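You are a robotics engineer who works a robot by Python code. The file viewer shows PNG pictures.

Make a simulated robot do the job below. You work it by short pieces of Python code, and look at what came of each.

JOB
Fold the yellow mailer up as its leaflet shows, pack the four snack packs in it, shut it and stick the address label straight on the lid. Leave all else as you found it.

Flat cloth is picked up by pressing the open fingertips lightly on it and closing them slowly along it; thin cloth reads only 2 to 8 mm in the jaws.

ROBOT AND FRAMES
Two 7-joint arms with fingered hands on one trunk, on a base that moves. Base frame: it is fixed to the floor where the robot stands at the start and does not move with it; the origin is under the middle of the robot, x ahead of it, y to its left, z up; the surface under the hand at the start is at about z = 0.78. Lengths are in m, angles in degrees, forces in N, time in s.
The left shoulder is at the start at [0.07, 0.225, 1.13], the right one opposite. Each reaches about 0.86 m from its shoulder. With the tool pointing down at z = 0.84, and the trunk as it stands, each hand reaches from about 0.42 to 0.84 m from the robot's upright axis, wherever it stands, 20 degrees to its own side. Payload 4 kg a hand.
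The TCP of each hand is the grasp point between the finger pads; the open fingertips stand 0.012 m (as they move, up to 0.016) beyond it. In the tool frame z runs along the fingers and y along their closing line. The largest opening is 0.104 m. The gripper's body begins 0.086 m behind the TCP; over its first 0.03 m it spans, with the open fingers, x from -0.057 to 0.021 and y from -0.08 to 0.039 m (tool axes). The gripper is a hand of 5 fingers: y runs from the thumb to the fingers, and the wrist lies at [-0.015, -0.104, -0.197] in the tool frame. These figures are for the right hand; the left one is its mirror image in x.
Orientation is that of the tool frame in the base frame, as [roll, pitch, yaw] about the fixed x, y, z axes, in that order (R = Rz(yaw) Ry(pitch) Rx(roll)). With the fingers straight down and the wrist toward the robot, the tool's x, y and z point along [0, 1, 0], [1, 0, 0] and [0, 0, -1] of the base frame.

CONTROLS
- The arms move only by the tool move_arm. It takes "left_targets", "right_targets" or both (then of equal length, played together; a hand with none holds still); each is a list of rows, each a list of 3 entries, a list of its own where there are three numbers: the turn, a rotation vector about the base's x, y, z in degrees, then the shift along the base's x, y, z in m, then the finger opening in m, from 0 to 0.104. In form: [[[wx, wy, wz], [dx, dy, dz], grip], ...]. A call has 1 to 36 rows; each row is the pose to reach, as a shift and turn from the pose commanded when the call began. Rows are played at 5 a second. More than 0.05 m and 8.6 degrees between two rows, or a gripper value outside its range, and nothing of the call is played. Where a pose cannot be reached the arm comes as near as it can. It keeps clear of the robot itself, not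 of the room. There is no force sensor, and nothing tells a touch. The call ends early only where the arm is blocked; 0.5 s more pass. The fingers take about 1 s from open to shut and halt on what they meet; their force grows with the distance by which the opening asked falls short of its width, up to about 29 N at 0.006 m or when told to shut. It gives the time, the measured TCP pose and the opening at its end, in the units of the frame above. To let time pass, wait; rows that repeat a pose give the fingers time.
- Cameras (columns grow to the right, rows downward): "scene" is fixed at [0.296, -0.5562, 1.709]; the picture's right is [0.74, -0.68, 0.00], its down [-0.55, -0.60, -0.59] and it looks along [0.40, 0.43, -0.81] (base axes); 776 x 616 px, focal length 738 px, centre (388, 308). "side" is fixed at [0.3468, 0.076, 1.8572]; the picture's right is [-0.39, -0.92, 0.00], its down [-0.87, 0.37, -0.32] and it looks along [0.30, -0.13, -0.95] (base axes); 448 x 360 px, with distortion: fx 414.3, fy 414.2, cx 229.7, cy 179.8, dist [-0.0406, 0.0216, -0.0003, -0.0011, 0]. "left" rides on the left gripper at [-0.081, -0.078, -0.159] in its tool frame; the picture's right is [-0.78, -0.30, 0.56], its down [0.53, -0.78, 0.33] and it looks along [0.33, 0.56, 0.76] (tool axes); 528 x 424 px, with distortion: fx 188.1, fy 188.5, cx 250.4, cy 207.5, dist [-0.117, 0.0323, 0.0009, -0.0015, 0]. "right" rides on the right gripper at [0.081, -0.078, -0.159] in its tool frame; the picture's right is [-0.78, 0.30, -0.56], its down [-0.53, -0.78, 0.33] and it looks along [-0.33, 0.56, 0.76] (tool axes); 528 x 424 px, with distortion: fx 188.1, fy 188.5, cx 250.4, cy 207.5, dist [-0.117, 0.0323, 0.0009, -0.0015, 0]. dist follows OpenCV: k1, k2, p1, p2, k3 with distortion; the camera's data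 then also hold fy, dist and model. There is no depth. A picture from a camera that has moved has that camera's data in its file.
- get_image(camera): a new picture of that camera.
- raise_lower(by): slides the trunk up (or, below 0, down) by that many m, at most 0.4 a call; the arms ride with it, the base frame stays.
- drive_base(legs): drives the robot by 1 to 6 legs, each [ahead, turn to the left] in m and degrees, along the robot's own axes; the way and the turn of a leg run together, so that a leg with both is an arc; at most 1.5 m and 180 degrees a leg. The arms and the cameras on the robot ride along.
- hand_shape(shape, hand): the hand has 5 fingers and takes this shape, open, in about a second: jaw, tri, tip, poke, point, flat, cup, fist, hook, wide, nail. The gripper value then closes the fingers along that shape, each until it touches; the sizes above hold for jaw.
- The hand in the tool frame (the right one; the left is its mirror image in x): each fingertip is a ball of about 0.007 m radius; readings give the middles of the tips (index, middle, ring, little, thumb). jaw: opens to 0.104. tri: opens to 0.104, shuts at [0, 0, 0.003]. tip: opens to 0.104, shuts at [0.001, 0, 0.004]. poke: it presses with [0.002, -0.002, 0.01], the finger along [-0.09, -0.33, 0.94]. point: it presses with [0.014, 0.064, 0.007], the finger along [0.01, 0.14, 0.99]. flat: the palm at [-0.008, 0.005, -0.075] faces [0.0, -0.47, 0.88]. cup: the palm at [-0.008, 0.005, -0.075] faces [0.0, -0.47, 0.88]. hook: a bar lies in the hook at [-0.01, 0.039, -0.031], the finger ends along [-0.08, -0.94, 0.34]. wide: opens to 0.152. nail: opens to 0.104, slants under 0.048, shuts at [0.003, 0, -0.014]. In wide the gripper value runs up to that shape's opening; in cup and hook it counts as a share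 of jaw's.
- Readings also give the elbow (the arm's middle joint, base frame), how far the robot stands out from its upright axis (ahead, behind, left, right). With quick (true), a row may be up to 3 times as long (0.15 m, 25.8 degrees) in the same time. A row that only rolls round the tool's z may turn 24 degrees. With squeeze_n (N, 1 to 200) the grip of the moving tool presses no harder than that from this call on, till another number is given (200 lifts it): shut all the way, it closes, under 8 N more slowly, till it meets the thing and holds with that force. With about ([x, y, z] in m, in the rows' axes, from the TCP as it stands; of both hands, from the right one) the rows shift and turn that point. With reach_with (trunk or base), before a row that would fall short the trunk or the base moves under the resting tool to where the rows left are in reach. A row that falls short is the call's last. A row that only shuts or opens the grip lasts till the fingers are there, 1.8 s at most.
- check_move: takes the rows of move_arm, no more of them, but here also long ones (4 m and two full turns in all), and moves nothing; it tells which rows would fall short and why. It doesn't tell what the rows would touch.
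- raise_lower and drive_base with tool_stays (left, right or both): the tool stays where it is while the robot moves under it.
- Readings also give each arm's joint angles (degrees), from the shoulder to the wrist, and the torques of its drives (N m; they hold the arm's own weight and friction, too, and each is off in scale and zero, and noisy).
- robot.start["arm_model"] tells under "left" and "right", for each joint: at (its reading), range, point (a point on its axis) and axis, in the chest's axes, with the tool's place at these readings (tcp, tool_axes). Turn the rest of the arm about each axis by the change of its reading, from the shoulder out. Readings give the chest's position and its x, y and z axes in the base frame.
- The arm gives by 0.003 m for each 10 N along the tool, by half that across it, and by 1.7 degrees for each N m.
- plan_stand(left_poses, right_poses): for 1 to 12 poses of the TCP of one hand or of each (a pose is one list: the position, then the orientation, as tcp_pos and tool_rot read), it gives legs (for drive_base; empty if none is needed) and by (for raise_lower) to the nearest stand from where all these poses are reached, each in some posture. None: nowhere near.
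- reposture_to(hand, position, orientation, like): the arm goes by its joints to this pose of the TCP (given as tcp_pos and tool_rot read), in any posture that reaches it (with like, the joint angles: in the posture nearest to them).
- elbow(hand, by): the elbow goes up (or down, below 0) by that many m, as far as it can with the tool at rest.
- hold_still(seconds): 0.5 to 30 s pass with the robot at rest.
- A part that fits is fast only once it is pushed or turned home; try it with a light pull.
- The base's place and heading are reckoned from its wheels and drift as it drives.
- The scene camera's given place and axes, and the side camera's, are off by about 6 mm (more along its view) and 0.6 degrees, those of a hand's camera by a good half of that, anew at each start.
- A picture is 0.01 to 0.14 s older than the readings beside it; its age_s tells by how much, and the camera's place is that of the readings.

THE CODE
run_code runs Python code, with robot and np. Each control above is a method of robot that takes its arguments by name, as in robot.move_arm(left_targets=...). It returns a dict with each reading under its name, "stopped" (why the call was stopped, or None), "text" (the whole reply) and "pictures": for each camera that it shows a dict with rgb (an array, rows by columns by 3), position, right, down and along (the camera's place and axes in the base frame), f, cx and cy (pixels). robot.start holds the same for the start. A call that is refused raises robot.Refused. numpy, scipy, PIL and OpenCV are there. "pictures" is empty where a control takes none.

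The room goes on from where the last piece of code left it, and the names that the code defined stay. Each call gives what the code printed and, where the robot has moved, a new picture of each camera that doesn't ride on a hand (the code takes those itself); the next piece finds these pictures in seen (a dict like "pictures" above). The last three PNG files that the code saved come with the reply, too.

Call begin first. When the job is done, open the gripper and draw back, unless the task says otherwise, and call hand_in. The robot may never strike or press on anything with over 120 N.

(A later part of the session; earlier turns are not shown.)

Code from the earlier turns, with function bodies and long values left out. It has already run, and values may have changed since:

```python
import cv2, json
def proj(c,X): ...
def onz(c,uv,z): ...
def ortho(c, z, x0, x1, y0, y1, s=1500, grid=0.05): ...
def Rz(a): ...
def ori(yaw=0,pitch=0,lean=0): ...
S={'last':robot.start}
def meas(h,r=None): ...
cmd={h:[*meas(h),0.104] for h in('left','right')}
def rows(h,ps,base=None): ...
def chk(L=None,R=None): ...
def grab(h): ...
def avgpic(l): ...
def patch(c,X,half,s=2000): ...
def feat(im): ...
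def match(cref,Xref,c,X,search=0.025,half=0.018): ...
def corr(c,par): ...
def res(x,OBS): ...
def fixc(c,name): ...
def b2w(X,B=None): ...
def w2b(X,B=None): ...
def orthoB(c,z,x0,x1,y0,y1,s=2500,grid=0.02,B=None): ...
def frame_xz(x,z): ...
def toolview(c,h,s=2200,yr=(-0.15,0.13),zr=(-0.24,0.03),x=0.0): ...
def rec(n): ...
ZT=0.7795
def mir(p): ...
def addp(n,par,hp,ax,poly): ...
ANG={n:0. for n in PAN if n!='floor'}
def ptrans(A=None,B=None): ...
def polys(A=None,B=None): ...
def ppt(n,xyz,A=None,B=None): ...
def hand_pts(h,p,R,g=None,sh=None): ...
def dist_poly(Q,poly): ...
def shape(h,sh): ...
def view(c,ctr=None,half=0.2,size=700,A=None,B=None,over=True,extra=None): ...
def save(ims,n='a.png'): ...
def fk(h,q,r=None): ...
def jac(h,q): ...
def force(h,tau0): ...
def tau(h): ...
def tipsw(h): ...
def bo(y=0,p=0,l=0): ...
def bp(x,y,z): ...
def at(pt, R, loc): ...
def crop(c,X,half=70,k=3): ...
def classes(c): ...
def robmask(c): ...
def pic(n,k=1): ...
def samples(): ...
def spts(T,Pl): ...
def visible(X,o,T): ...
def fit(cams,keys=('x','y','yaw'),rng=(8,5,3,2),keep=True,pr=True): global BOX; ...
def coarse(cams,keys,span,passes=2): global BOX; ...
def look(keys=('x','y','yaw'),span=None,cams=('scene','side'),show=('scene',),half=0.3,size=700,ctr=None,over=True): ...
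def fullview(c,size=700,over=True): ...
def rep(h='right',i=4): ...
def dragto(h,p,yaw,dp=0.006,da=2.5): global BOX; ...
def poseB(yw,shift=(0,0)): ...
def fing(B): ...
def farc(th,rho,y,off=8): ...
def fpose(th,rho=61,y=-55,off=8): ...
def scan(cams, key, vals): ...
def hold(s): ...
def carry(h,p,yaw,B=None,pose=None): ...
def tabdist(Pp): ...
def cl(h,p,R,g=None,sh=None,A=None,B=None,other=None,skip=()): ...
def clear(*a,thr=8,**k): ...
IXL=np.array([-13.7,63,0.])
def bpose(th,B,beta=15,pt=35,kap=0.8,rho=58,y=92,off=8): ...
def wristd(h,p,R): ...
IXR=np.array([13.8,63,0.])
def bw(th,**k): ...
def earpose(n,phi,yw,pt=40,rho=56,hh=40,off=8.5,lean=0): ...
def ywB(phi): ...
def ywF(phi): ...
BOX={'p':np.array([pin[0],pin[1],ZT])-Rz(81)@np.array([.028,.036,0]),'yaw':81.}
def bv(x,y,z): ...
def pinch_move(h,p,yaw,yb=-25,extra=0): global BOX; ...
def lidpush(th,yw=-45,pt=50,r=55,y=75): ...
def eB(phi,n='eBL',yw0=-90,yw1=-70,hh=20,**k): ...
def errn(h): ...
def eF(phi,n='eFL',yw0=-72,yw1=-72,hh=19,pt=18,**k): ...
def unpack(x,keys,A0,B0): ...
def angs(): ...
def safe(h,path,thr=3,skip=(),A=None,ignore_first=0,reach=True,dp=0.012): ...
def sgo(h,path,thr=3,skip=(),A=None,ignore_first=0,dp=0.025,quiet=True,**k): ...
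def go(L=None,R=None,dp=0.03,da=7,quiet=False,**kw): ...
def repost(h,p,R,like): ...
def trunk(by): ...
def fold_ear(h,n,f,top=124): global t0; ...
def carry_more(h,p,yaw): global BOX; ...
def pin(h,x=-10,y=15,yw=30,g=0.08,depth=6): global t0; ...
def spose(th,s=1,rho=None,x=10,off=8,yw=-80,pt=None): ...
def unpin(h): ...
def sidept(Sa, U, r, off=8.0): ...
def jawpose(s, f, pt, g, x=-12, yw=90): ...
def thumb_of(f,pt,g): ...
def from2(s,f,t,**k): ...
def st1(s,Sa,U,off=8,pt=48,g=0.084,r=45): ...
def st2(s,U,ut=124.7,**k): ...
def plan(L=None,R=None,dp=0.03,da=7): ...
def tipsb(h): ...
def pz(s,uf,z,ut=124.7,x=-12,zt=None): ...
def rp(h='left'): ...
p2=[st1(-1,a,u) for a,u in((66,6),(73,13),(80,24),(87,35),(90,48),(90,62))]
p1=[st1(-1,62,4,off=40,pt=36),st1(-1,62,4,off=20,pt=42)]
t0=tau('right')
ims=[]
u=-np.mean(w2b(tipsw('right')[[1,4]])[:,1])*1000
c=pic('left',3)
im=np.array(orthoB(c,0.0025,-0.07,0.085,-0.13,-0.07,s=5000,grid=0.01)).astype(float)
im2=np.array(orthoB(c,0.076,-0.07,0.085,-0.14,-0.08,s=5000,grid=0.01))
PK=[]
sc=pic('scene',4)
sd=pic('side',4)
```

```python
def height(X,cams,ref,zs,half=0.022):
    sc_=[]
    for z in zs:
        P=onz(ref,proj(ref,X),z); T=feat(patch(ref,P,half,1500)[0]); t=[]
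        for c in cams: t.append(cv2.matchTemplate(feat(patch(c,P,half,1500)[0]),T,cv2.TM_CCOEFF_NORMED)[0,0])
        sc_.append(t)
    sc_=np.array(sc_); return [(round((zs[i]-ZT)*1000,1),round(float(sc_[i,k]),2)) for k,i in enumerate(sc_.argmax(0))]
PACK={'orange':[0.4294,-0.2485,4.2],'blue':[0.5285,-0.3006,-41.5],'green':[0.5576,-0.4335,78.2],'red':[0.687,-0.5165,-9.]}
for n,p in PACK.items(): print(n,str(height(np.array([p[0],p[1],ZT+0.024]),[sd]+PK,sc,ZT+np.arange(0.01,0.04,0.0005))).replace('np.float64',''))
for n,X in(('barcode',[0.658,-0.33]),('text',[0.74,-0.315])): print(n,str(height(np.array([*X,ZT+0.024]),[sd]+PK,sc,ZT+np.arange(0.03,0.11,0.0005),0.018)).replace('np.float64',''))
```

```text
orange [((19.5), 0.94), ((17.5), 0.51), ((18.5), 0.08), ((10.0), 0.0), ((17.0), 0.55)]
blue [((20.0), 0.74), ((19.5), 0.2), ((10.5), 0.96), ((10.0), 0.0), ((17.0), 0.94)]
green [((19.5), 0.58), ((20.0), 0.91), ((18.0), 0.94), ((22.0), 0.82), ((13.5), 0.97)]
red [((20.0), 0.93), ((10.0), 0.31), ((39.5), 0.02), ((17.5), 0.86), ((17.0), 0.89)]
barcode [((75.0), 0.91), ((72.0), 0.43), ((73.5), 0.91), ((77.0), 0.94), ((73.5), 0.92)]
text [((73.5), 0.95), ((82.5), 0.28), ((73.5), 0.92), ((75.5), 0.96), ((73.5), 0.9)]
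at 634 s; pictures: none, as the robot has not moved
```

```python
for n,p in PACK.items(): q=onz(sc,proj(sc,[p[0],p[1],ZT+0.024]),ZT+0.0195); p[0],p[1]=q[:2]
print(PACK)
ims=[np.array(ortho(c,ZT+0.074,0.58,0.78,-0.43,-0.25,s=2600,grid=0.02)) for c in(sc,PK[2],PK[1])]
save(ims)
```

```text
{'orange': [np.float64(0.4301248934135272), np.float64(-0.24690838585853092), 4.2], 'blue': [np.float64(0.5297196897980733), np.float64(-0.29926791069288644), -41.5], 'green': [np.float64(0.5589570420348262), np.float64(-0.4328414031826916), 78.2], 'red': [np.float64(0.6890004713308036), np.float64(-0.5162546307786351), -9.0]}
at 634 s; pictures: a.png
```

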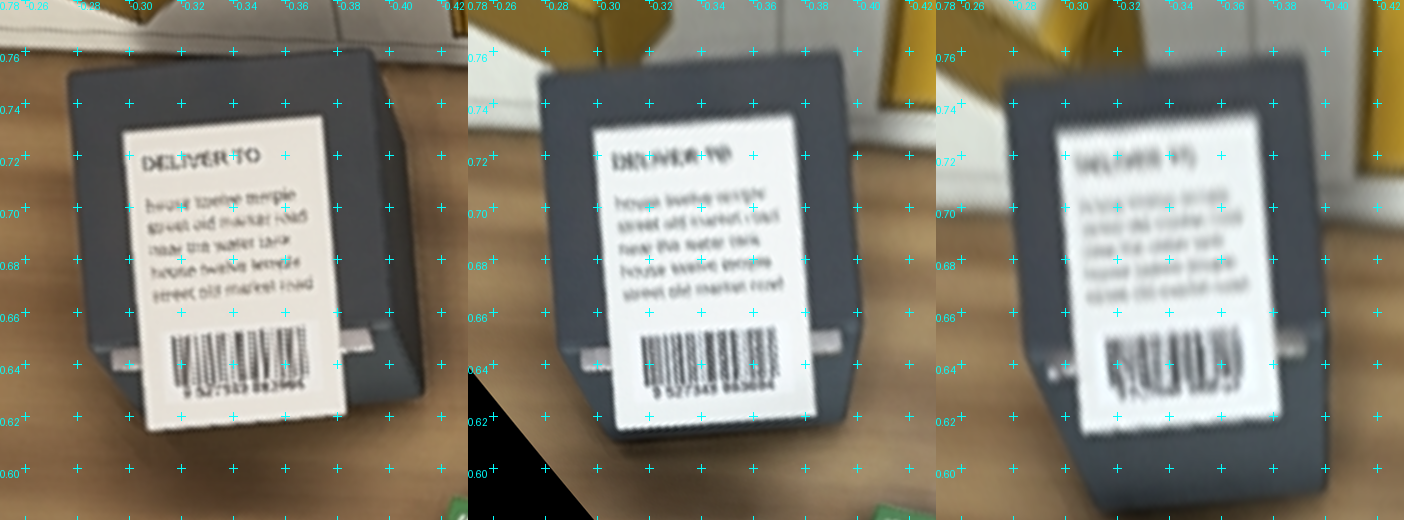

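```python
OBST={'disp':([0.70,-0.338,ZT+0.036],[0.060,0.061,0.037],4.5),'label':([0.6752,-0.3401,ZT+0.074],[0.058,0.039,0.001],4.7),'leaflet':([0.90,-0.37,ZT+0.15],[0.10,0.215,0.15],-2.5)}
for n,p in PACK.items(): OBST[n]=([p[0],p[1],ZT+0.0098],[0.028,0.044,0.0098],p[2])
_cl0=cl
def cl(h,p,R,g=None,sh=None,A=None,B=None,other=None,skip=()):
    out=_cl0(h,p,R,g,sh,A,B,other,skip); Pp,rr,nn=hand_pts(h,p,R,g,sh); nn=np.array(nn)
    for n,(c,hs,yw) in OBST.items():
        q=np.abs((Pp-c)@Rz(yw))-hs; d=(np.linalg.norm(np.maximum(q,0),axis=1)+np.minimum(q.max(1),0)-rr)*1000
        for pn,part in skip:
            if pn==n: d[np.char.startswith(nn,part)]=999
        i=d.argmin(); out[n]=(str(nn[i]),round(float(d[i]),1))
    return out
ANG.update(B=86,lid=0)
look(('x','y','yaw','B','F'),show=())
def gpose(n,z,off=10):
    p=PACK[n]; R=ori(p[2],0); return (np.array([p[0],p[1],ZT+z/1000])+R[:,0]*off/1000,R)
def dpose(y,z,off=10,x=0): return (bp(x,y+off,z),bo(0,0))
for n in PACK: print(n,clear('right',*gpose(n,16),g=0.08,thr=10),'%.2f'%wristd('right',*gpose(n,16)))
for y in(46,-45): print(clear('right',*dpose(y,18.5),g=0.068,thr=12))
print(chk(R=[gpose(n,16) for n in PACK])[:200])
def pick(n):
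    sgo('right',[(*gpose(n,120),0.08),gpose(n,50)],thr=2,dp=0.035)
    go(R=[gpose(n,16)],dp=0.008,quiet=True); e=errn('right')
    go(R=[(None,None,0.0)],quiet=True,squeeze_n=10); print('err %.1f'%e,'gap',S['last']['right_finger_gap'],tipsw('right')[:,2]-ZT)
    OBST.pop(n); cmd['right'][2]=0.0
    go(R=[gpose(n,40)],dp=0.006,quiet=True); go(R=[gpose(n,135)],dp=0.025,quiet=True); print('gap',S['last']['right_finger_gap'])
pick('orange'); save(fullview(pic('right'),500,over=False))
```

```text
fit [0.5342 0.0685] yaw 3.7 {'B': 86.1, 'F': 86.9} med 0.47 n 1384
orange table:mi2=5 0.34
blue table:mi2=5 0.44
green table:mi2=5 label:li0=10 0.61
red table:mi2=5 0.63
floor:mi2=5 B:mi0=11 table:mi2=7
floor:mi2=5 B:mi0=11 table:mi2=7
every row is in reach
right fingertips at the last pose, as now bent (base frame): [[0.718, -0.505, 0.792], [0.715, -0.521, 0.792], [0.713, -0.537, 0.796], [0.714, -0.552, 0.808], [0.663, -0.502, 0.79
err 0.3 gap 0.0536 [0.0131 0.0124 0.0172 0.0294 0.0139]
gap 0.0499
at 643 s; pictures: scene, side, a.png
```

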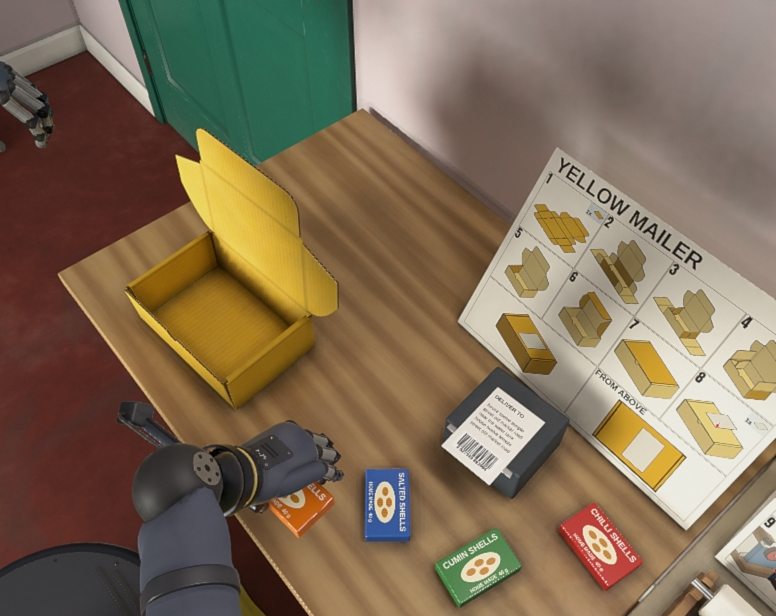

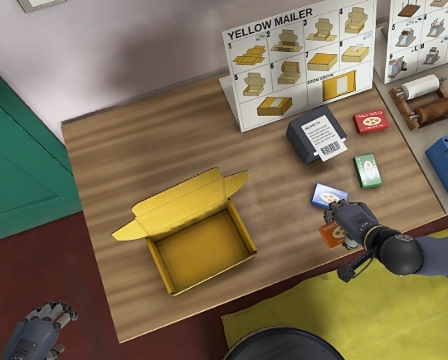

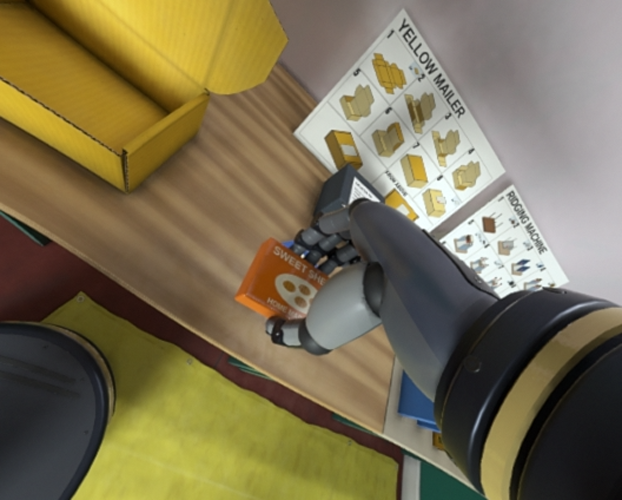

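```python
def inhand(cs=('right','scene','side')):
    p,R=meas('right'); top=np.array([[-.054,-.028,-.0035],[.034,-.028,-.0035],[.034,.028,-.0035],[-.054,.028,-.0035]]); bot=top+[0,0,0.0195]; ims=[]
    for n in cs:
        c=pic(n); half={'right':70,'scene':70,'side':35}[n]; k=420//(2*half); im=crop(c,p,half,k); u0=proj(c,p)
        for q,col in((top,(0,255,255)),(bot,(0,120,255))):
            u=(proj(c,q@R.T+p)-u0+half)*k; cv2.polylines(im,[np.round(u).astype(np.int32)],True,col,1,cv2.LINE_AA)
        ims.append(im)
    print(S['last']['right_finger_gap'],S['last']['right_fingertips']); return ims
save(inhand())
```

```text
0.0499 [[0.0059, 0.0308, 0.0035], [-0.0102, 0.0304, 0.0036], [-0.0282, 0.0309, -0.0002], [-0.0434, 0.0428, -0.0124], [-0.0002, -0.0357, 0.0025]]
at 643 s; pictures: a.png
```

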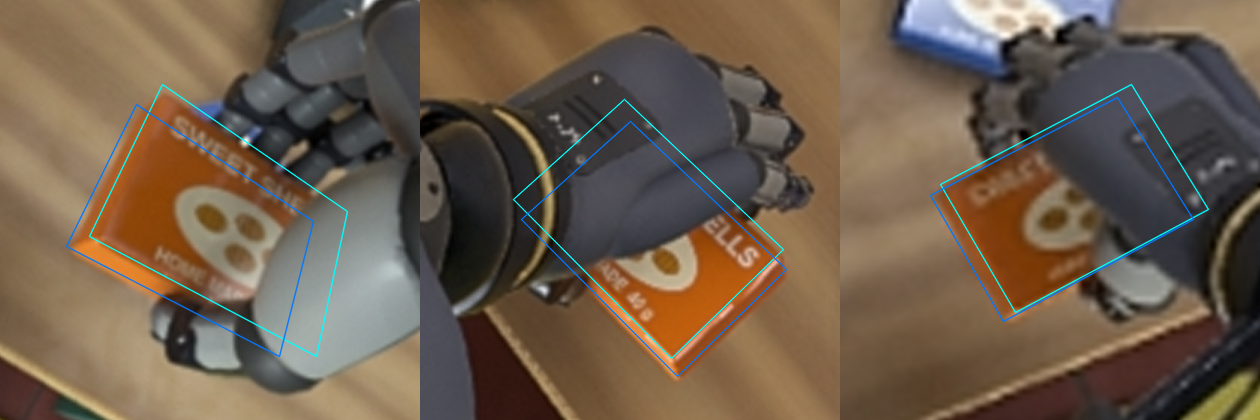

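```python
_hp0=hand_pts; GH={}
def hand_pts(h,p,R,g=None,sh=None): return _hp0(h,p,R,GH.get(h,g),sh)
def place(y,layer,x=2):
    z=16+2.3+19.6*layer+0.6; GH['right']=0.056
    sgo('right',[dpose(y-90,140,x=-30),dpose(y,135,x=-12),dpose(y,95,x=x),dpose(y,z+14,x=x)],thr=2,dp=0.03)
    go(R=[dpose(y,z,x=x)],dp=0.004,quiet=True); print('dz',(meas('right')[0]-cmd['right'][0])*1000,S['last']['right_finger_gap'])
    GH.clear(); go(R=[(None,None,0.07)],quiet=True)
    go(R=[dpose(y,z+30,x=x)],dp=0.008,quiet=True); go(R=[dpose(y,100,x=-5),dpose(y-30,140,x=-30)],dp=0.025,quiet=True)
place(46,0)
sgo('right',[(*gpose('blue',140),0.08)],dp=0.04)
C=look(('x','y','yaw'),show=('scene',),half=0.16,size=500,over=False)
```

```text
dz [1.2258 0.3812 2.1   ] 0.0499
fit [0.5342 0.0687] yaw 3.7 {} med 0.46 n 1249
at 655 s; pictures: scene, side, a.png
```

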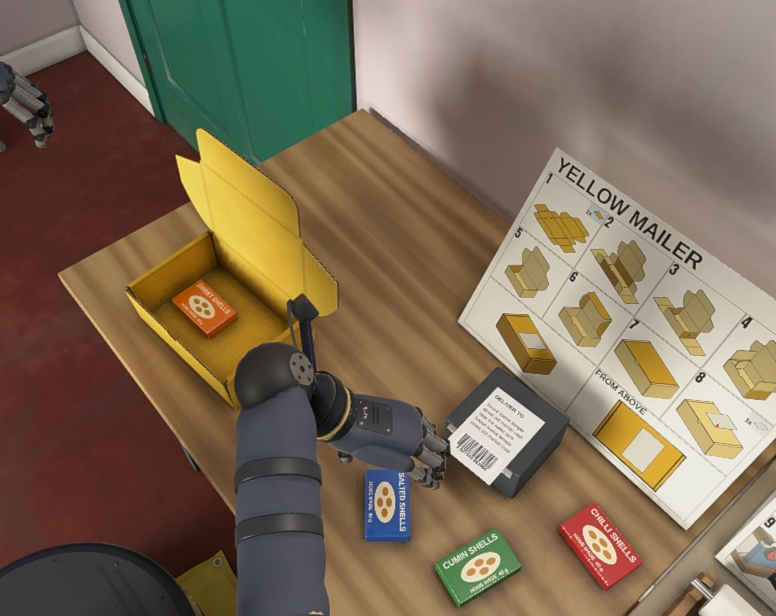

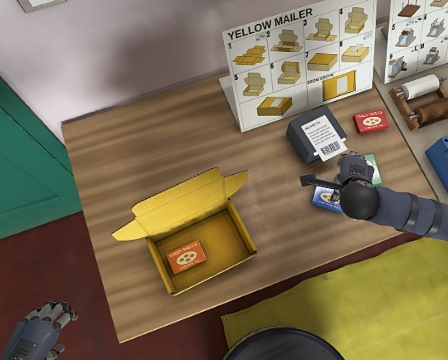

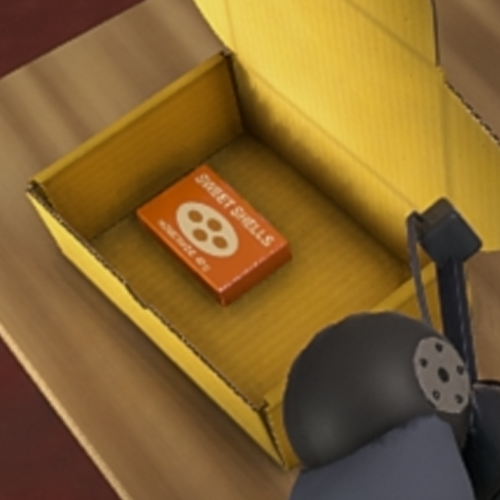

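```python
def place(y,layer,x=2):
    z=16+2.3+19.6*layer+1.8; GH['right']=0.056
    sgo('right',[dpose(min(y,0)-70,140,x=-35),dpose(y,135,x=-12),dpose(y,95,x=x),dpose(y,z+14,x=x)],thr=2,dp=0.03)
    go(R=[dpose(y,z,x=x)],dp=0.004,quiet=True); print('dz',(meas('right')[0]-cmd['right'][0])*1000,S['last']['right_finger_gap'])
    GH.clear(); go(R=[(None,None,0.07)],quiet=True)
    go(R=[dpose(y,z+30,x=x)],dp=0.008,quiet=True); go(R=[dpose(y,100,x=-5),dpose(y-30,140,x=-30)],dp=0.025,quiet=True)
pick('blue'); ims=inhand(('right','scene'))
if 0.047<S['last']['right_finger_gap']<0.058:
    place(-46,0); sgo('right',[([0.47,-0.3,0.93],ori(40,0),0.08),(*gpose('green',140),0.08)],dp=0.04)
    C=look(('x','y','yaw'),show=()); ims.append(cv2.resize(np.array(orthoB(C['side'],0.022,-0.12,0.12,-0.12,0.12,s=1750)),(420,420)))
save(ims)
```

```text
err 1.1 gap 0.0502 [0.0122 0.0132 0.0172 0.029  0.0139]
gap 0.0483
0.0483 [[0.0059, 0.0301, 0.0043], [-0.0113, 0.0301, 0.0043], [-0.0266, 0.0298, 0.0003], [-0.0428, 0.026, -0.0126], [0.0008, -0.0359, 0.0028]]
dz [ 0.2853  0.6848 -0.8   ] 0.0478
fit [0.5342 0.0684] yaw 3.7 {} med 0.48 n 1401
at 675 s; pictures: scene, side, a.png
```

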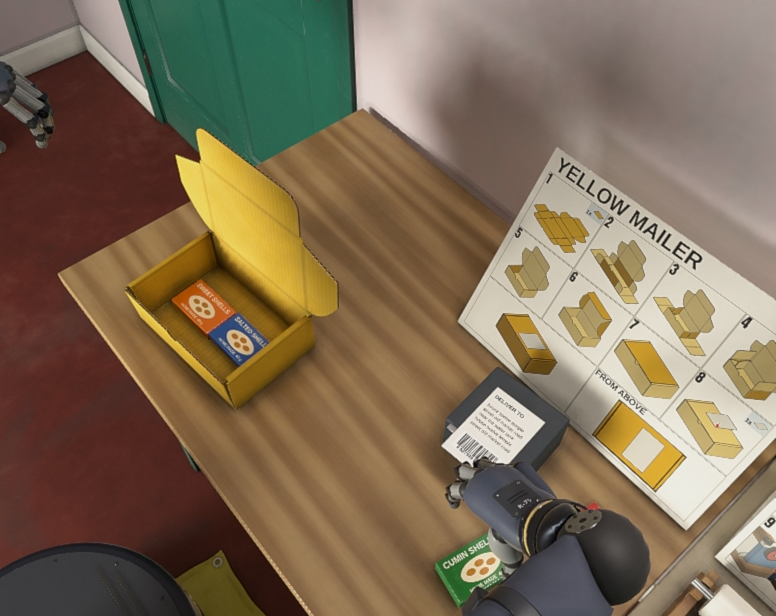

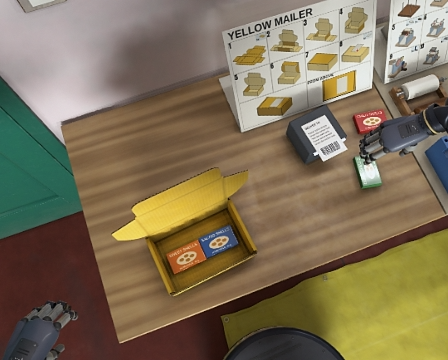

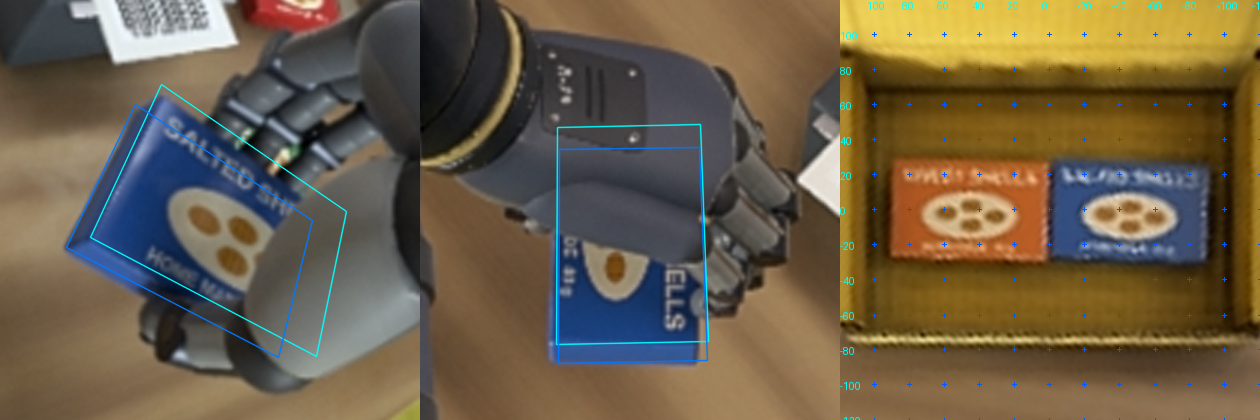

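```python
pick('green'); ims=inhand(('right',))
assert 0.046<S['last']['right_finger_gap']<0.058
GH['right']=0.056; sgo('right',[([0.49,-0.3,0.925],ori(35,0))],dp=0.035); place(45,1)
sgo('right',[([0.5,-0.3,0.94],ori(0,0),0.08),(*gpose('red',140),0.08)],dp=0.04)
pick('red'); ims+=inhand(('right',))
assert 0.046<S['last']['right_finger_gap']<0.058
GH['right']=0.056; sgo('right',[([0.55,-0.46,0.93],ori(0,0)),([0.49,-0.25,0.925],ori(0,0))],dp=0.035); place(-46,1)
sgo('right',[([0.46,-0.26,0.97],ori(30,10))],dp=0.04)
C=look(('x','y','yaw','B','F'),show=()); ims.append(cv2.resize(np.array(orthoB(C['side'],0.042,-0.12,0.12,-0.12,0.12,s=1750)),(420,420)))
save(ims)
```

```text
err 1.3 gap 0.0487 [0.0117 0.0123 0.016  0.0281 0.0124]
gap 0.0486
0.0486 [[0.0056, 0.0282, 0.0041], [-0.0108, 0.0273, 0.0035], [-0.0275, 0.0271, -0.0002], [-0.0434, 0.0431, -0.0122], [0.001, -0.0382, 0.0032]]
dz [ 0.0108 -0.0559  1.1   ] 0.0479
err 1.2 gap 0.0535 [0.0109 0.0112 0.0155 0.0277 0.0121]
gap 0.0501
0.0501 [[0.0058, 0.0305, 0.0033], [-0.0109, 0.031, 0.0039], [-0.0272, 0.0316, 0.0006], [-0.0418, 0.0431, -0.0125], [-0.0005, -0.035, 0.0029]]
dz [0.1852 0.951  0.1   ] 0.0497
fit [0.5342 0.0686] yaw 3.7 {'B': 86.1, 'F': 87.0} med 0.50 n 1394
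at 722 s; pictures: scene, side, a.png
```

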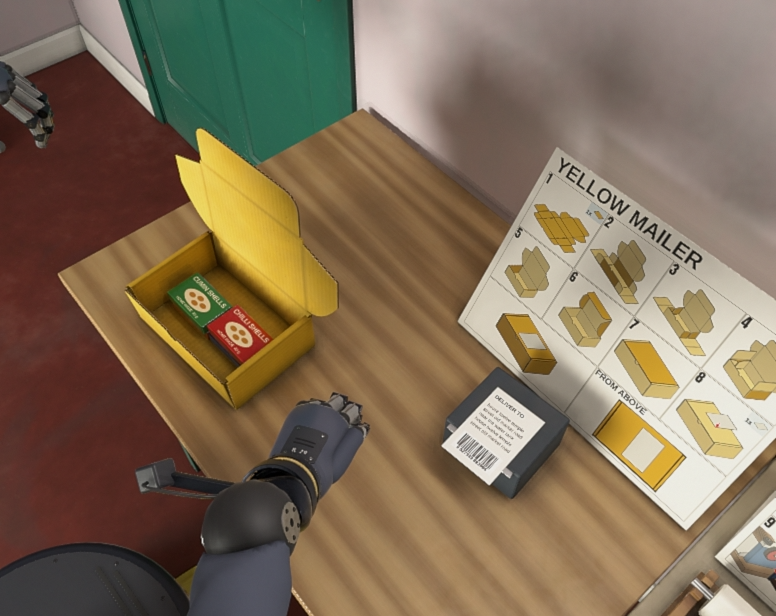

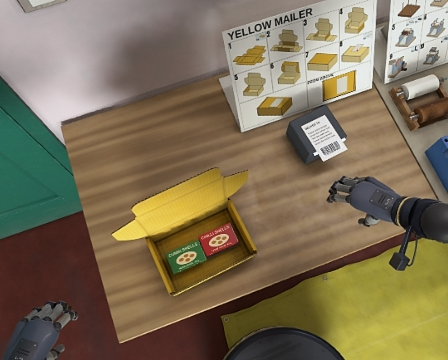

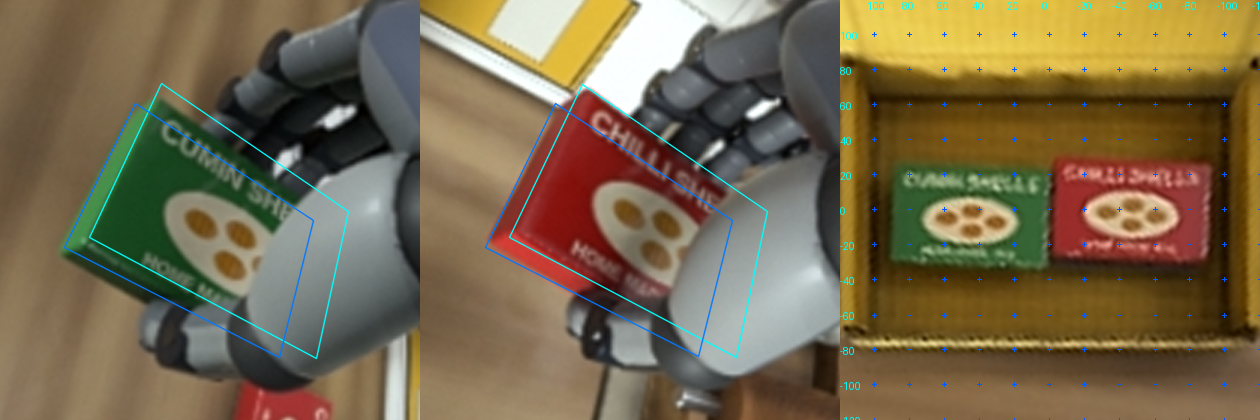

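```python
OBST['packs']=(bp(-2,0,21),[0.029,0.091,0.021],BOX['yaw'])
go(R=[([0.46,-0.2,1.0],ori(20,10),0.035)],quiet=True,squeeze_n=200); trunk(0.06)
C=look(('x','y','yaw','B','F','lid','T','DL','DR'),show=()); angs()
def holdpose(h,y,r=12,dz=0):
    s=1 if h=='right' else -1; P=ppt('T',np.array([290.5+r,y,0])/1000); R=bo(10*s,0); return (P+bv(1.5,0,dz),R)
def flappose(n,phi,yw,pt=25,rho=52,sx=236,off=8.5,lean=0):
    s=1 if n[1]=='L' else -1; P=ppt(n,np.array([sx,s*(105+rho),-off])/1000,{n:phi}); R=bo(s*yw,pt,s*lean); return (at(P,R,IXL if s>0 else IXR),R)
def fD(phi,n): return flappose(n,phi,np.interp(phi,[0,130],[-92,-60]),pt=np.interp(phi,[0,130],[22,40]),lean=np.interp(phi,[0,60],[-14,0]))
for h,o,n,y in(('right','left','DL',55),('left','right','DR',-55)):
    hp=holdpose(h,y); print(h,clear(h,*hp,g=0.03,sh='jaw',thr=6),'|',chk(**{'R' if h=='right' else 'L':[(hp[0]+[0,0,0.08],hp[1]),hp]})[:120].split('\n')[0])
    for phi in(-15,0,30,60,90,130): print('  ',phi,'%.2f'%wristd(o,*fD(phi,n)),clear(o,*fD(phi,n),sh='point',A={n:max(0,phi)},other=(*hp,0.0,'jaw'),skip=[(n,'ix2')]))
    print(chk(**{'R' if o=='right' else 'L':[fD(p,n) for p in(-15,30,60,90,130)]})[:160].split('\n')[0])
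```

```text
left p [0.4505 0.3808 1.0599] err mm [ 0.5  0.8 -0.1] rot err [-0.1  0.3  0.2] gap 0.05 q [-18  70  25 114  96 -60 -28]
right p [ 0.4588 -0.2005  1.0589] err mm [-1.2 -0.5 -1.1] rot err [0.1 0.4 0.1] gap 0.0363 q [ 60  71 -67 137  45 -61  52]
[0.0, -0.0003, 1.2776]
fit [0.5346 0.0685] yaw 3.7 {'B': 94.0, 'F': 87.1, 'lid': -11.8, 'T': 3.6, 'DL': -4.2, 'DR': -3.2} med 0.37 n 1111
{'F': 87, 'B': 94, 'lid': -12, 'T': 4, 'eBL': 90, 'eFL': 90, 'SL': 90, 'rL': 90, 'IL': 90, 'DL': -4, 'eBR': 90, 'eFR': 90, 'SR': 90, 'rR': 90, 'IR': 90, 'DR': -3}
right  | every row is in reach
   -15 0.70 
   0 0.69 DL:ix1=3
   30 0.63 DL:ix1=5
   60 0.56 DL:ix1=7
   90 0.53 
   130 0.50 
left hand would fall short: row 1, 2 (row 1: joint 4 at its end (1 is at the shoulder); short by 0.049 m and 10.0 degrees; another posture of the arm reaches th
left  | every row is in reach
   -15 0.72 
   0 0.70 DR:ix1=3
   30 0.63 DR:ix1=5
   60 0.57 DR:ix1=8
   90 0.53 
   130 0.51 
right hand would fall short: row 1, 2 (row 1: the arm is stretched; short by 0.041 m and 12.0 degrees; another posture of the arm reaches the last pose; with re
at 724 s; pictures: scene, side
```

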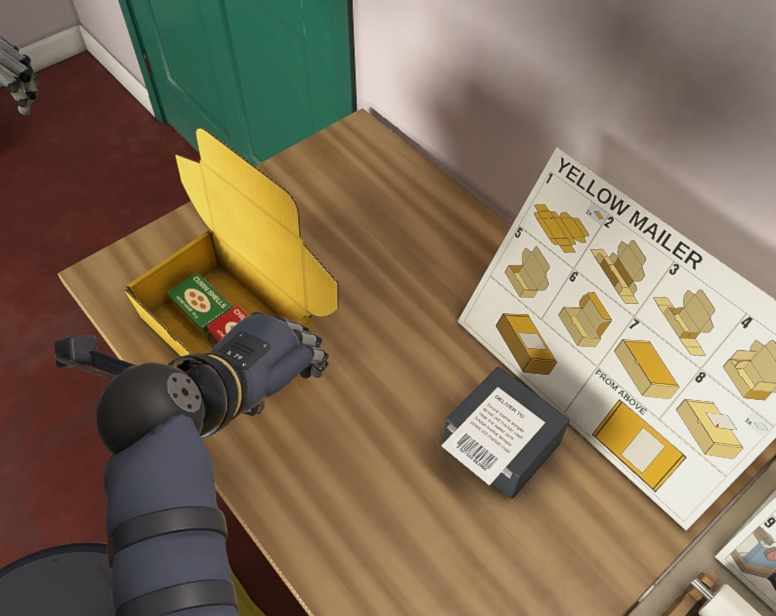

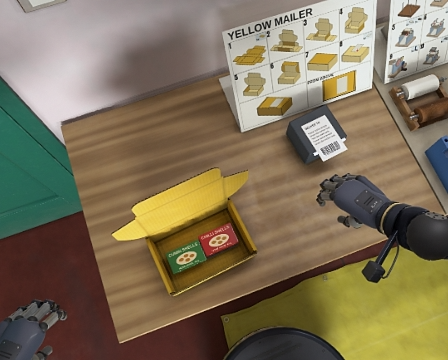

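```python
ANG.update(B=87,lid=-1.5,T=0,DL=-2,DR=-2)
hp=holdpose('right',55)
def score(h,w,n,phi,hp):
    c=cl(h,*w,sh='point',A={n:max(0,phi)},other=(*hp,0.0,'jaw'),skip=[(n,'ix2'),(n,'ix1')]); 
    k=min(c,key=lambda k:c[k][1]); c2=cl(h,*w,sh='point',A={n:max(0,phi)},other=(*hp,0.0,'jaw'),skip=[(n,'ix2')])[n]
    return c[k][1],k,c[k][0],c2[1]
res_=[]
for yw in(-90,-75,-60,-45,-30):
  for pt in(0,20,40,60):
    for ln in(-60,-40,-20,0,20):
        w=flappose('DL',0,yw,pt,lean=ln); d=wristd('left',*w); s=score('left',w,'DL',0,hp)
        if d<0.62 and s[0]>3 and s[3]>-1: res_.append((round(d,3),yw,pt,ln,s))
for r_ in sorted(res_)[:14]: print(r_)
```

```text
(np.float64(0.591), -60, 0, -20, (5.3, 'DL', 'ix0', 0.7))
(np.float64(0.599), -30, 0, -60, (14.9, 'DL', 'th2', 0.3))
(np.float64(0.603), -45, 0, -40, (10.9, 'DL', 'ix0', 1.4))
(np.float64(0.615), -45, 20, -40, (13.4, 'DL', 'ix0', -0.2))
at 724 s; pictures: none, as the robot has not moved
```

```python
trunk(-0.05)
def fD(phi,n,**k): 
    I=lambda v:np.interp(phi,[0,60,130],v); return flappose(n,phi,I([-45,-55,-60]),pt=I([3,22,40]),lean=I([-42,-15,0]),**k)
for h,o,n,y in(('right','left','DL',55),('left','right','DR',-55)):
    hp=holdpose(h,y); print(h,chk(**{'R' if h=='right' else 'L':[(hp[0]+[0,0,0.075],hp[1]),hp]})[:160].split('\n')[0])
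    print([(phi,round(float(wristd(o,*fD(phi,n))),2),clear(o,*fD(phi,n),sh='point',A={n:max(0,phi)},other=(*hp,0.0,'jaw'),skip=[(n,'ix2')])) for phi in(-14,0,30,60,90,130)])
    print(chk(**{'R' if o=='right' else 'L':[fD(p,n) for p in(-14,30,60,90,130)]})[:160].split('\n')[0])
```

```text
left p [0.4503 0.3809 1.0112] err mm [0.3 0.9 1.2] rot err [-0.1  0.3  0.1] gap 0.05 q [-18  70  25 114  96 -60 -28]
right p [ 0.4598 -0.1993  1.0095] err mm [-0.2  0.7 -0.5] rot err [0.1 0.4 0.1] gap 0.0363 q [ 60  71 -67 137  45 -61  52]
[-0.0003, 0.0013, 1.2273]
right every row is in reach
[(-14, 0.6, ''), (0, 0.59, 'DL:ix1=1'), (30, 0.55, 'DL:ix1=4'), (60, 0.5, 'DL:ix1=7'), (90, 0.48, ''), (130, 0.47, '')]
every row is in reach
left every row is in reach
[(-14, 0.61, ''), (0, 0.6, 'DR:ix1=1'), (30, 0.55, 'DR:ix1=4'), (60, 0.51, 'DR:ix1=7'), (90, 0.48, ''), (130, 0.48, '')]
every row is in reach
at 725 s; pictures: scene, side
```

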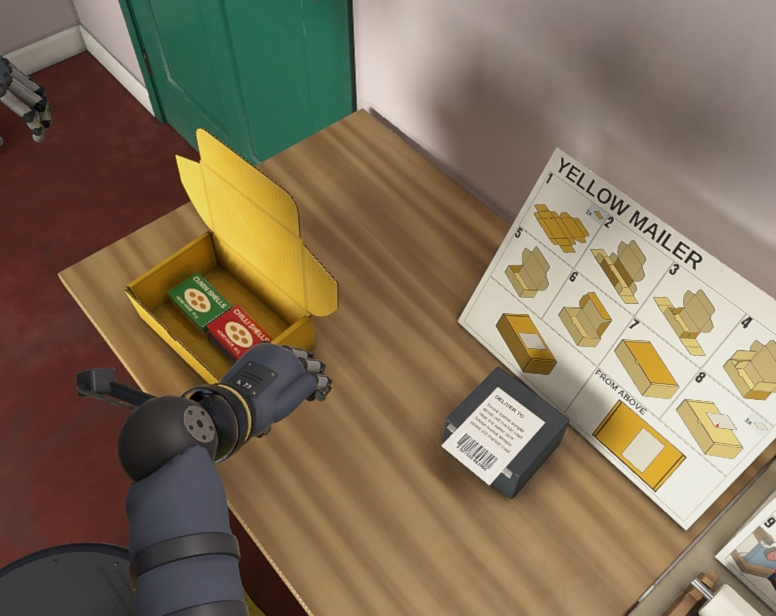

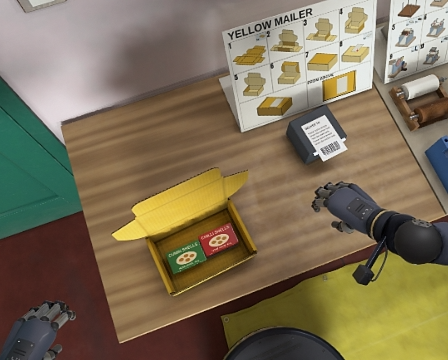

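```python
shape('left','point')
C=look(('x','y','yaw','lid','T','DL','DR'),cams=('scene','side','left','right'),show=()); angs()
def grab_tuck(h,y):
    global t0
    a='L' if h=='left' else 'R'; hp=holdpose(h,y)
    sgo(h,[(hp[0]+bv(-60,-y,85),hp[1],0.04),(hp[0]+[0,0,0.08],hp[1])],dp=0.03,quiet=False)
    sgo(h,[hp],dp=0.012,thr=2)
    go(**{a:[(None,None,0.012)]},quiet=True); go(**{a:[(None,None,0.0)]},quiet=True,squeeze_n=200); t0=tau(h)
    go(**{a:[(hp[0]+bv(-6,0,-1),),(hp[0]+bv(-7,0,-4),)]},dp=0.002); print(force(h,t0),S['last'][h+'_fingertips'])
grab_tuck('right',55)
C=look(('x','y','yaw','lid','T','DL','DR'),span=(3,3,6,6,6,0,0),cams=('scene','side','left'),show=('scene','left'),half=0.22,size=500,ctr=bp(40,0,130)); angs()
```

```text
fit [0.535  0.0684] yaw 3.6 {'lid': -1.0, 'T': -0.2, 'DL': -0.2, 'DR': -0.8} med 0.46 n 2448
{'F': 87, 'B': 87, 'lid': -1, 'eBL': 90, 'eFL': 90, 'SL': 90, 'rL': 90, 'IL': 90, 'eBR': 90, 'eFR': 90, 'SR': 90, 'rR': 90, 'IR': 90, 'DR': -1}
right p [0.6208 0.1284 1.0882] err mm [-0.6 -0.7 -0.6] rot err [ 0.1 -0.1 -0.1] gap 0.0402 q [ 86  -3 -74  68  50 -82  55]
right p [0.614  0.1276 1.0094] err mm [-0.5 -1.   4.6] rot err [ 0.1 -0.2  0.1] gap 0.0044 q [ 85  -1 -86  70  51 -73  62]
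[ 0.5392 -0.7404  9.2149] [[0.0045, 0.0083, 0.0026], [-0.0111, 0.0072, 0.0018], [-0.0282, 0.0052, 0.0003], [-0.0428, 0.0053, -0.0126], [0.001, -0.0036, 0.0001]]
fit [0.536  0.0654] yaw 6.4 {'lid': 0.1, 'T': -2.3, 'DL': -1.4, 'DR': 0.5} med 0.52 n 1451
{'F': 87, 'B': 87, 'T': -2, 'eBL': 90, 'eFL': 90, 'SL': 90, 'rL': 90, 'IL': 90, 'DL': -1, 'eBR': 90, 'eFR': 90, 'SR': 90, 'rR': 90, 'IR': 90, 'DR': 1}
at 737 s; pictures: scene, side, a.png
```

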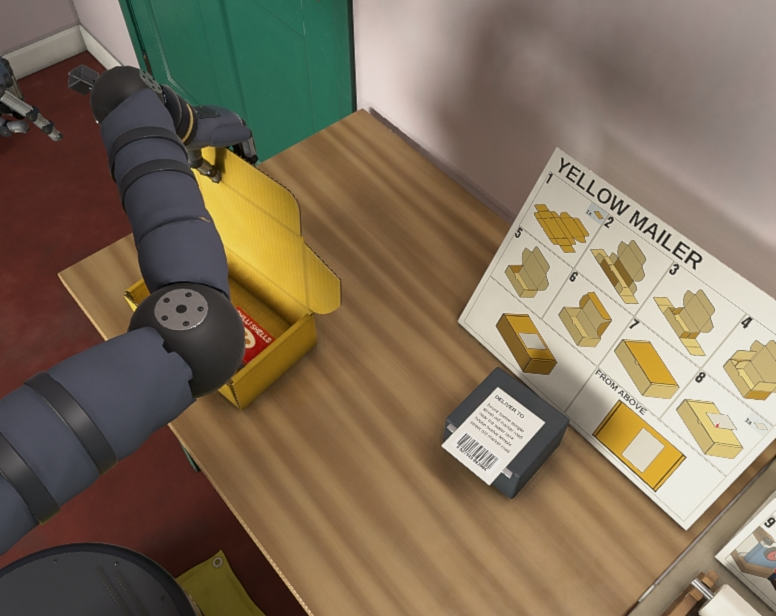

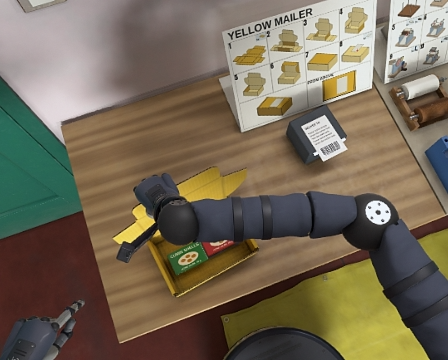

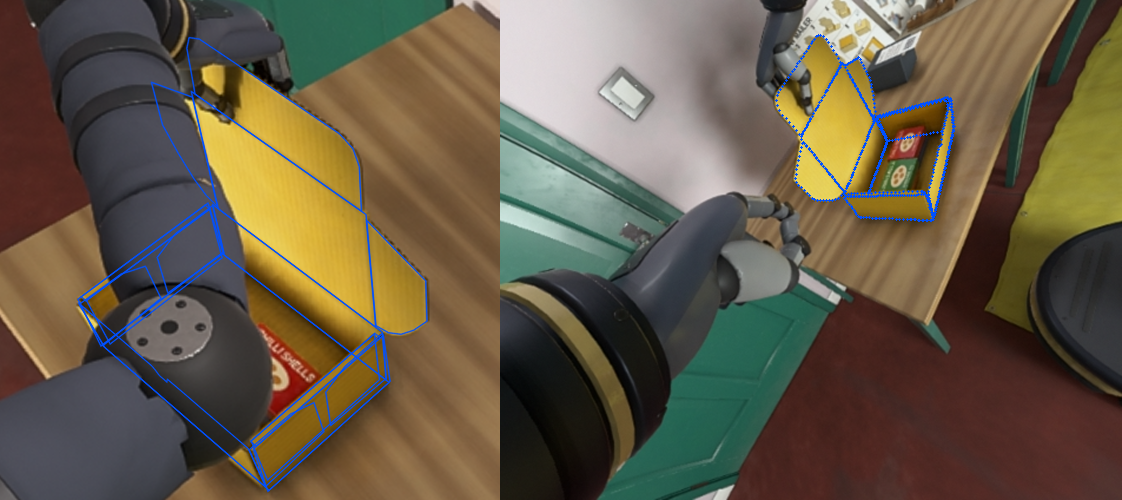

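```python
def fold_flap(h,n,top=128):
    global t0
    a='L' if h=='left' else 'R'; s=1 if h=='left' else -1; x=fD(-14,n)
    sgo(h,[(x[0]+bv(-40,s*70,10),x[1]),(x[0]+bv(0,s*35,0),x[1]),x],dp=0.025); t0=tau(h)
    for phi in(10,25,45):
        go(**{a:[fD(phi,n)]},dp=0.004,da=4,quiet=True); print(phi,np.round(errn(h),1),end='; ')
        if errn(h)>4.5: raise RuntimeError('resist')
    ANG[n]=42; y0=BOX['yaw']; C=look(('x','y','yaw','lid',n),span=(3,3,8,4,25),cams=('scene','side',h),show=())
    if abs(ANG[n]-43)>12 or abs(BOX['yaw']-y0)>3: raise RuntimeError('check')
    for phi in(60,75,90,105,118,top):
        go(**{a:[fD(phi,n)]},dp=0.004,da=4,quiet=True); print(phi,np.round(errn(h),1),end='; ')
        if errn(h)>4.5: raise RuntimeError('resist')
    ANG[n]=top; C=look(('x','y','yaw','lid',n),span=(3,3,8,4,15),cams=('scene','side',h),show=())
    go(**{a:[fD(p,n) for p in(115,100,85,70,55)]},dp=0.004,da=4,quiet=True)
    ANG[n]=88; C=look(('x','y','yaw','lid',n),span=(3,3,4,4,20),cams=('scene','side',h),show=('side',h),half=0.22,size=500,ctr=bp(40,0,130))
fold_flap('left','DL')
```

```text
10 2.8; 25 3.3; 45 2.2; fit [0.5346 0.0651] yaw 6.7 {'lid': 0.1, 'DL': 42.2} med 0.55 n 1436
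60 1.4; 75 2.4; 90 2.2; 105 1.6; 118 2.5; 128 3.3; fit [0.5343 0.0645] yaw 6.7 {'lid': -0.3, 'DL': 169.8} med 0.57 n 1366
fit [0.5338 0.0651] yaw 6.9 {'lid': -0.3, 'DL': 83.3} med 0.53 n 1397
at 756 s; pictures: scene, side, a.png
```

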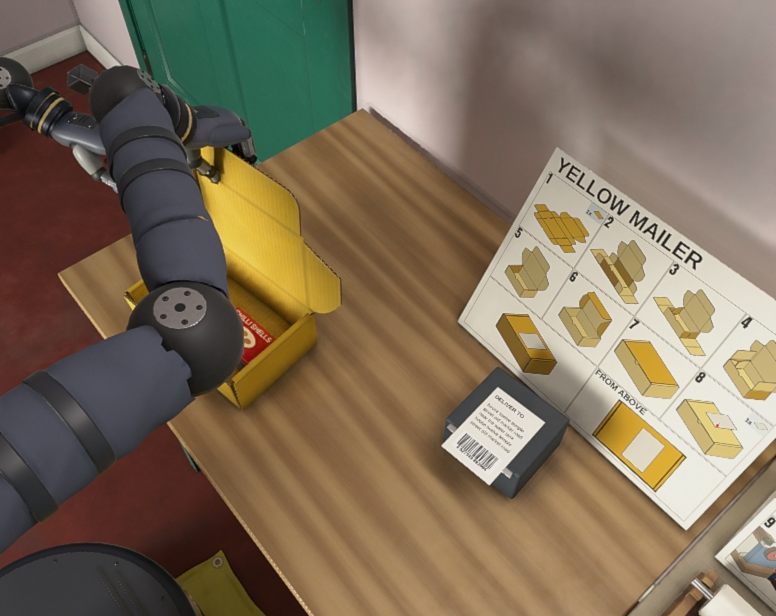

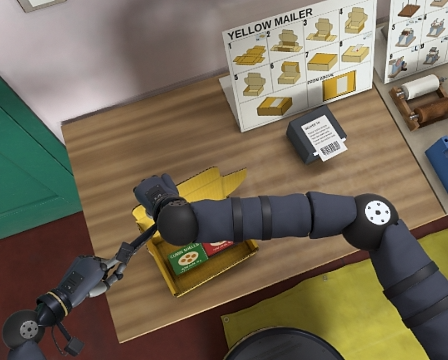

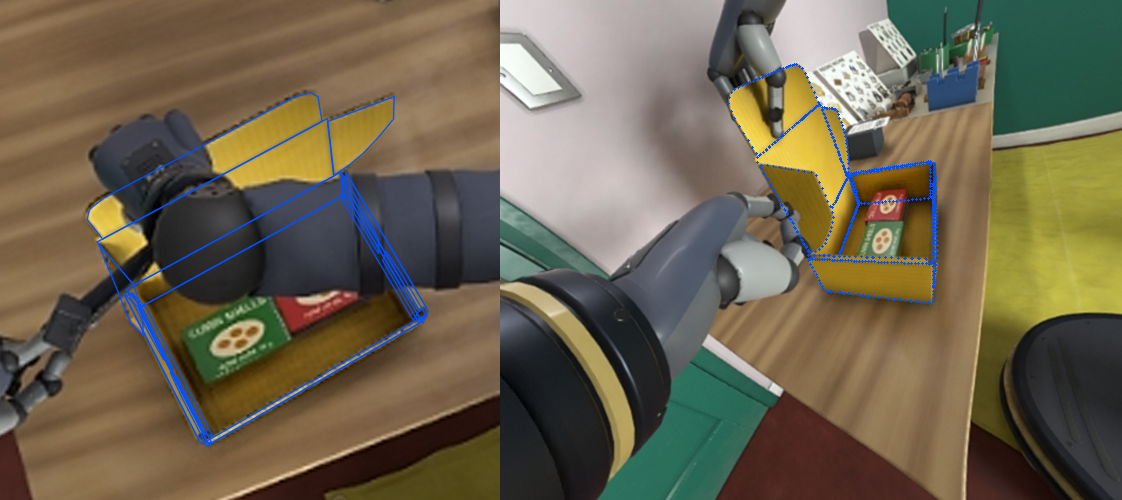

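```python
def rebend(h,n,top):
    a='L' if h=='left' else 'R'
    go(**{a:[fD(p,n) for p in(75,90,105,118,128,top)]},dp=0.004,da=4,quiet=True); print(errn(h),clear(h,*cmd[h],A={n:top},skip=[(n,'ix2')]))
    go(**{a:[fD(p,n) for p in(125,115,100,85,70,55)]},dp=0.004,da=4,quiet=True)
    C={k:pic(k) for k in('scene','side',h)}; scan([C[h],C['side']],n,np.arange(70,115,1.)); fit(list(C.values()),('x','y','yaw','lid',n),rng=(4,3,2))
rebend('left','DL',136)
```

```text
2.01040156585324 
DL [(97.0, 4.3), (86.0, 3.4), (112.0, 1.0)]
fit [0.5354 0.0651] yaw 6.8 {'lid': 0.1, 'DL': 97.7} med 0.56 n 1390
at 765 s; pictures: scene, side
```

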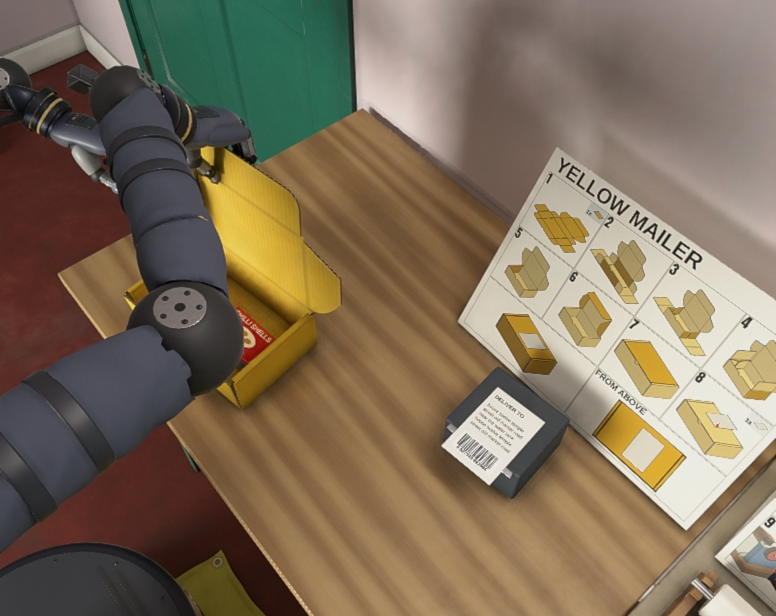

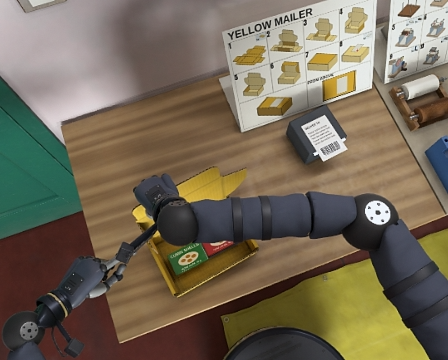

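```python
def release_tuck(h):
    a='L' if h=='left' else 'R'; s=1 if h=='left' else -1
    go(**{a:[(cmd[h][0]+[0,0,0.004],)]},quiet=True); go(**{a:[(None,None,0.04)]},quiet=True)
    go(**{a:[(cmd[h][0]+[0,0,0.085],)]},dp=0.012,quiet=True)
sgo('left',[(cmd['left'][0]+bv(-30,70,10),),([0.47,0.40,1.03],ori(-30,10))])
release_tuck('right')
c=pic('right'); 
sgo('right',[(cmd['right'][0]+bv(-70,-120,0),),([0.47,-0.26,1.02],ori(25,10))])
shape('left','jaw'); shape('right','point'); go(L=[(None,None,0.04)],quiet=True)
C=look(('x','y','yaw','lid','T','DR'),span=(3,3,6,6,6,0),cams=('scene','side','left','right'),show=()); scan([C['scene'],C['side'],C['right'],C['left']],'DL',np.arange(70,115,1.)); angs()
save([view(C['scene'],half=0.2,size=500,ctr=bp(40,0,130)),view(C['side'],half=0.2,size=500,ctr=bp(40,0,130))])
```

```text
fit [0.5339 0.0652] yaw 6.6 {'lid': -1.9, 'T': 2.5, 'DR': 1.1} med 0.46 n 2569
DL [(96.0, 11.8), (113.0, 3.6)]
{'F': 87, 'B': 87, 'lid': -2, 'T': 2, 'eBL': 90, 'eFL': 90, 'SL': 90, 'rL': 90, 'IL': 90, 'DL': 96, 'eBR': 90, 'eFR': 90, 'SR': 90, 'rR': 90, 'IR': 90, 'DR': 1}
at 782 s; pictures: scene, side, a.png
```

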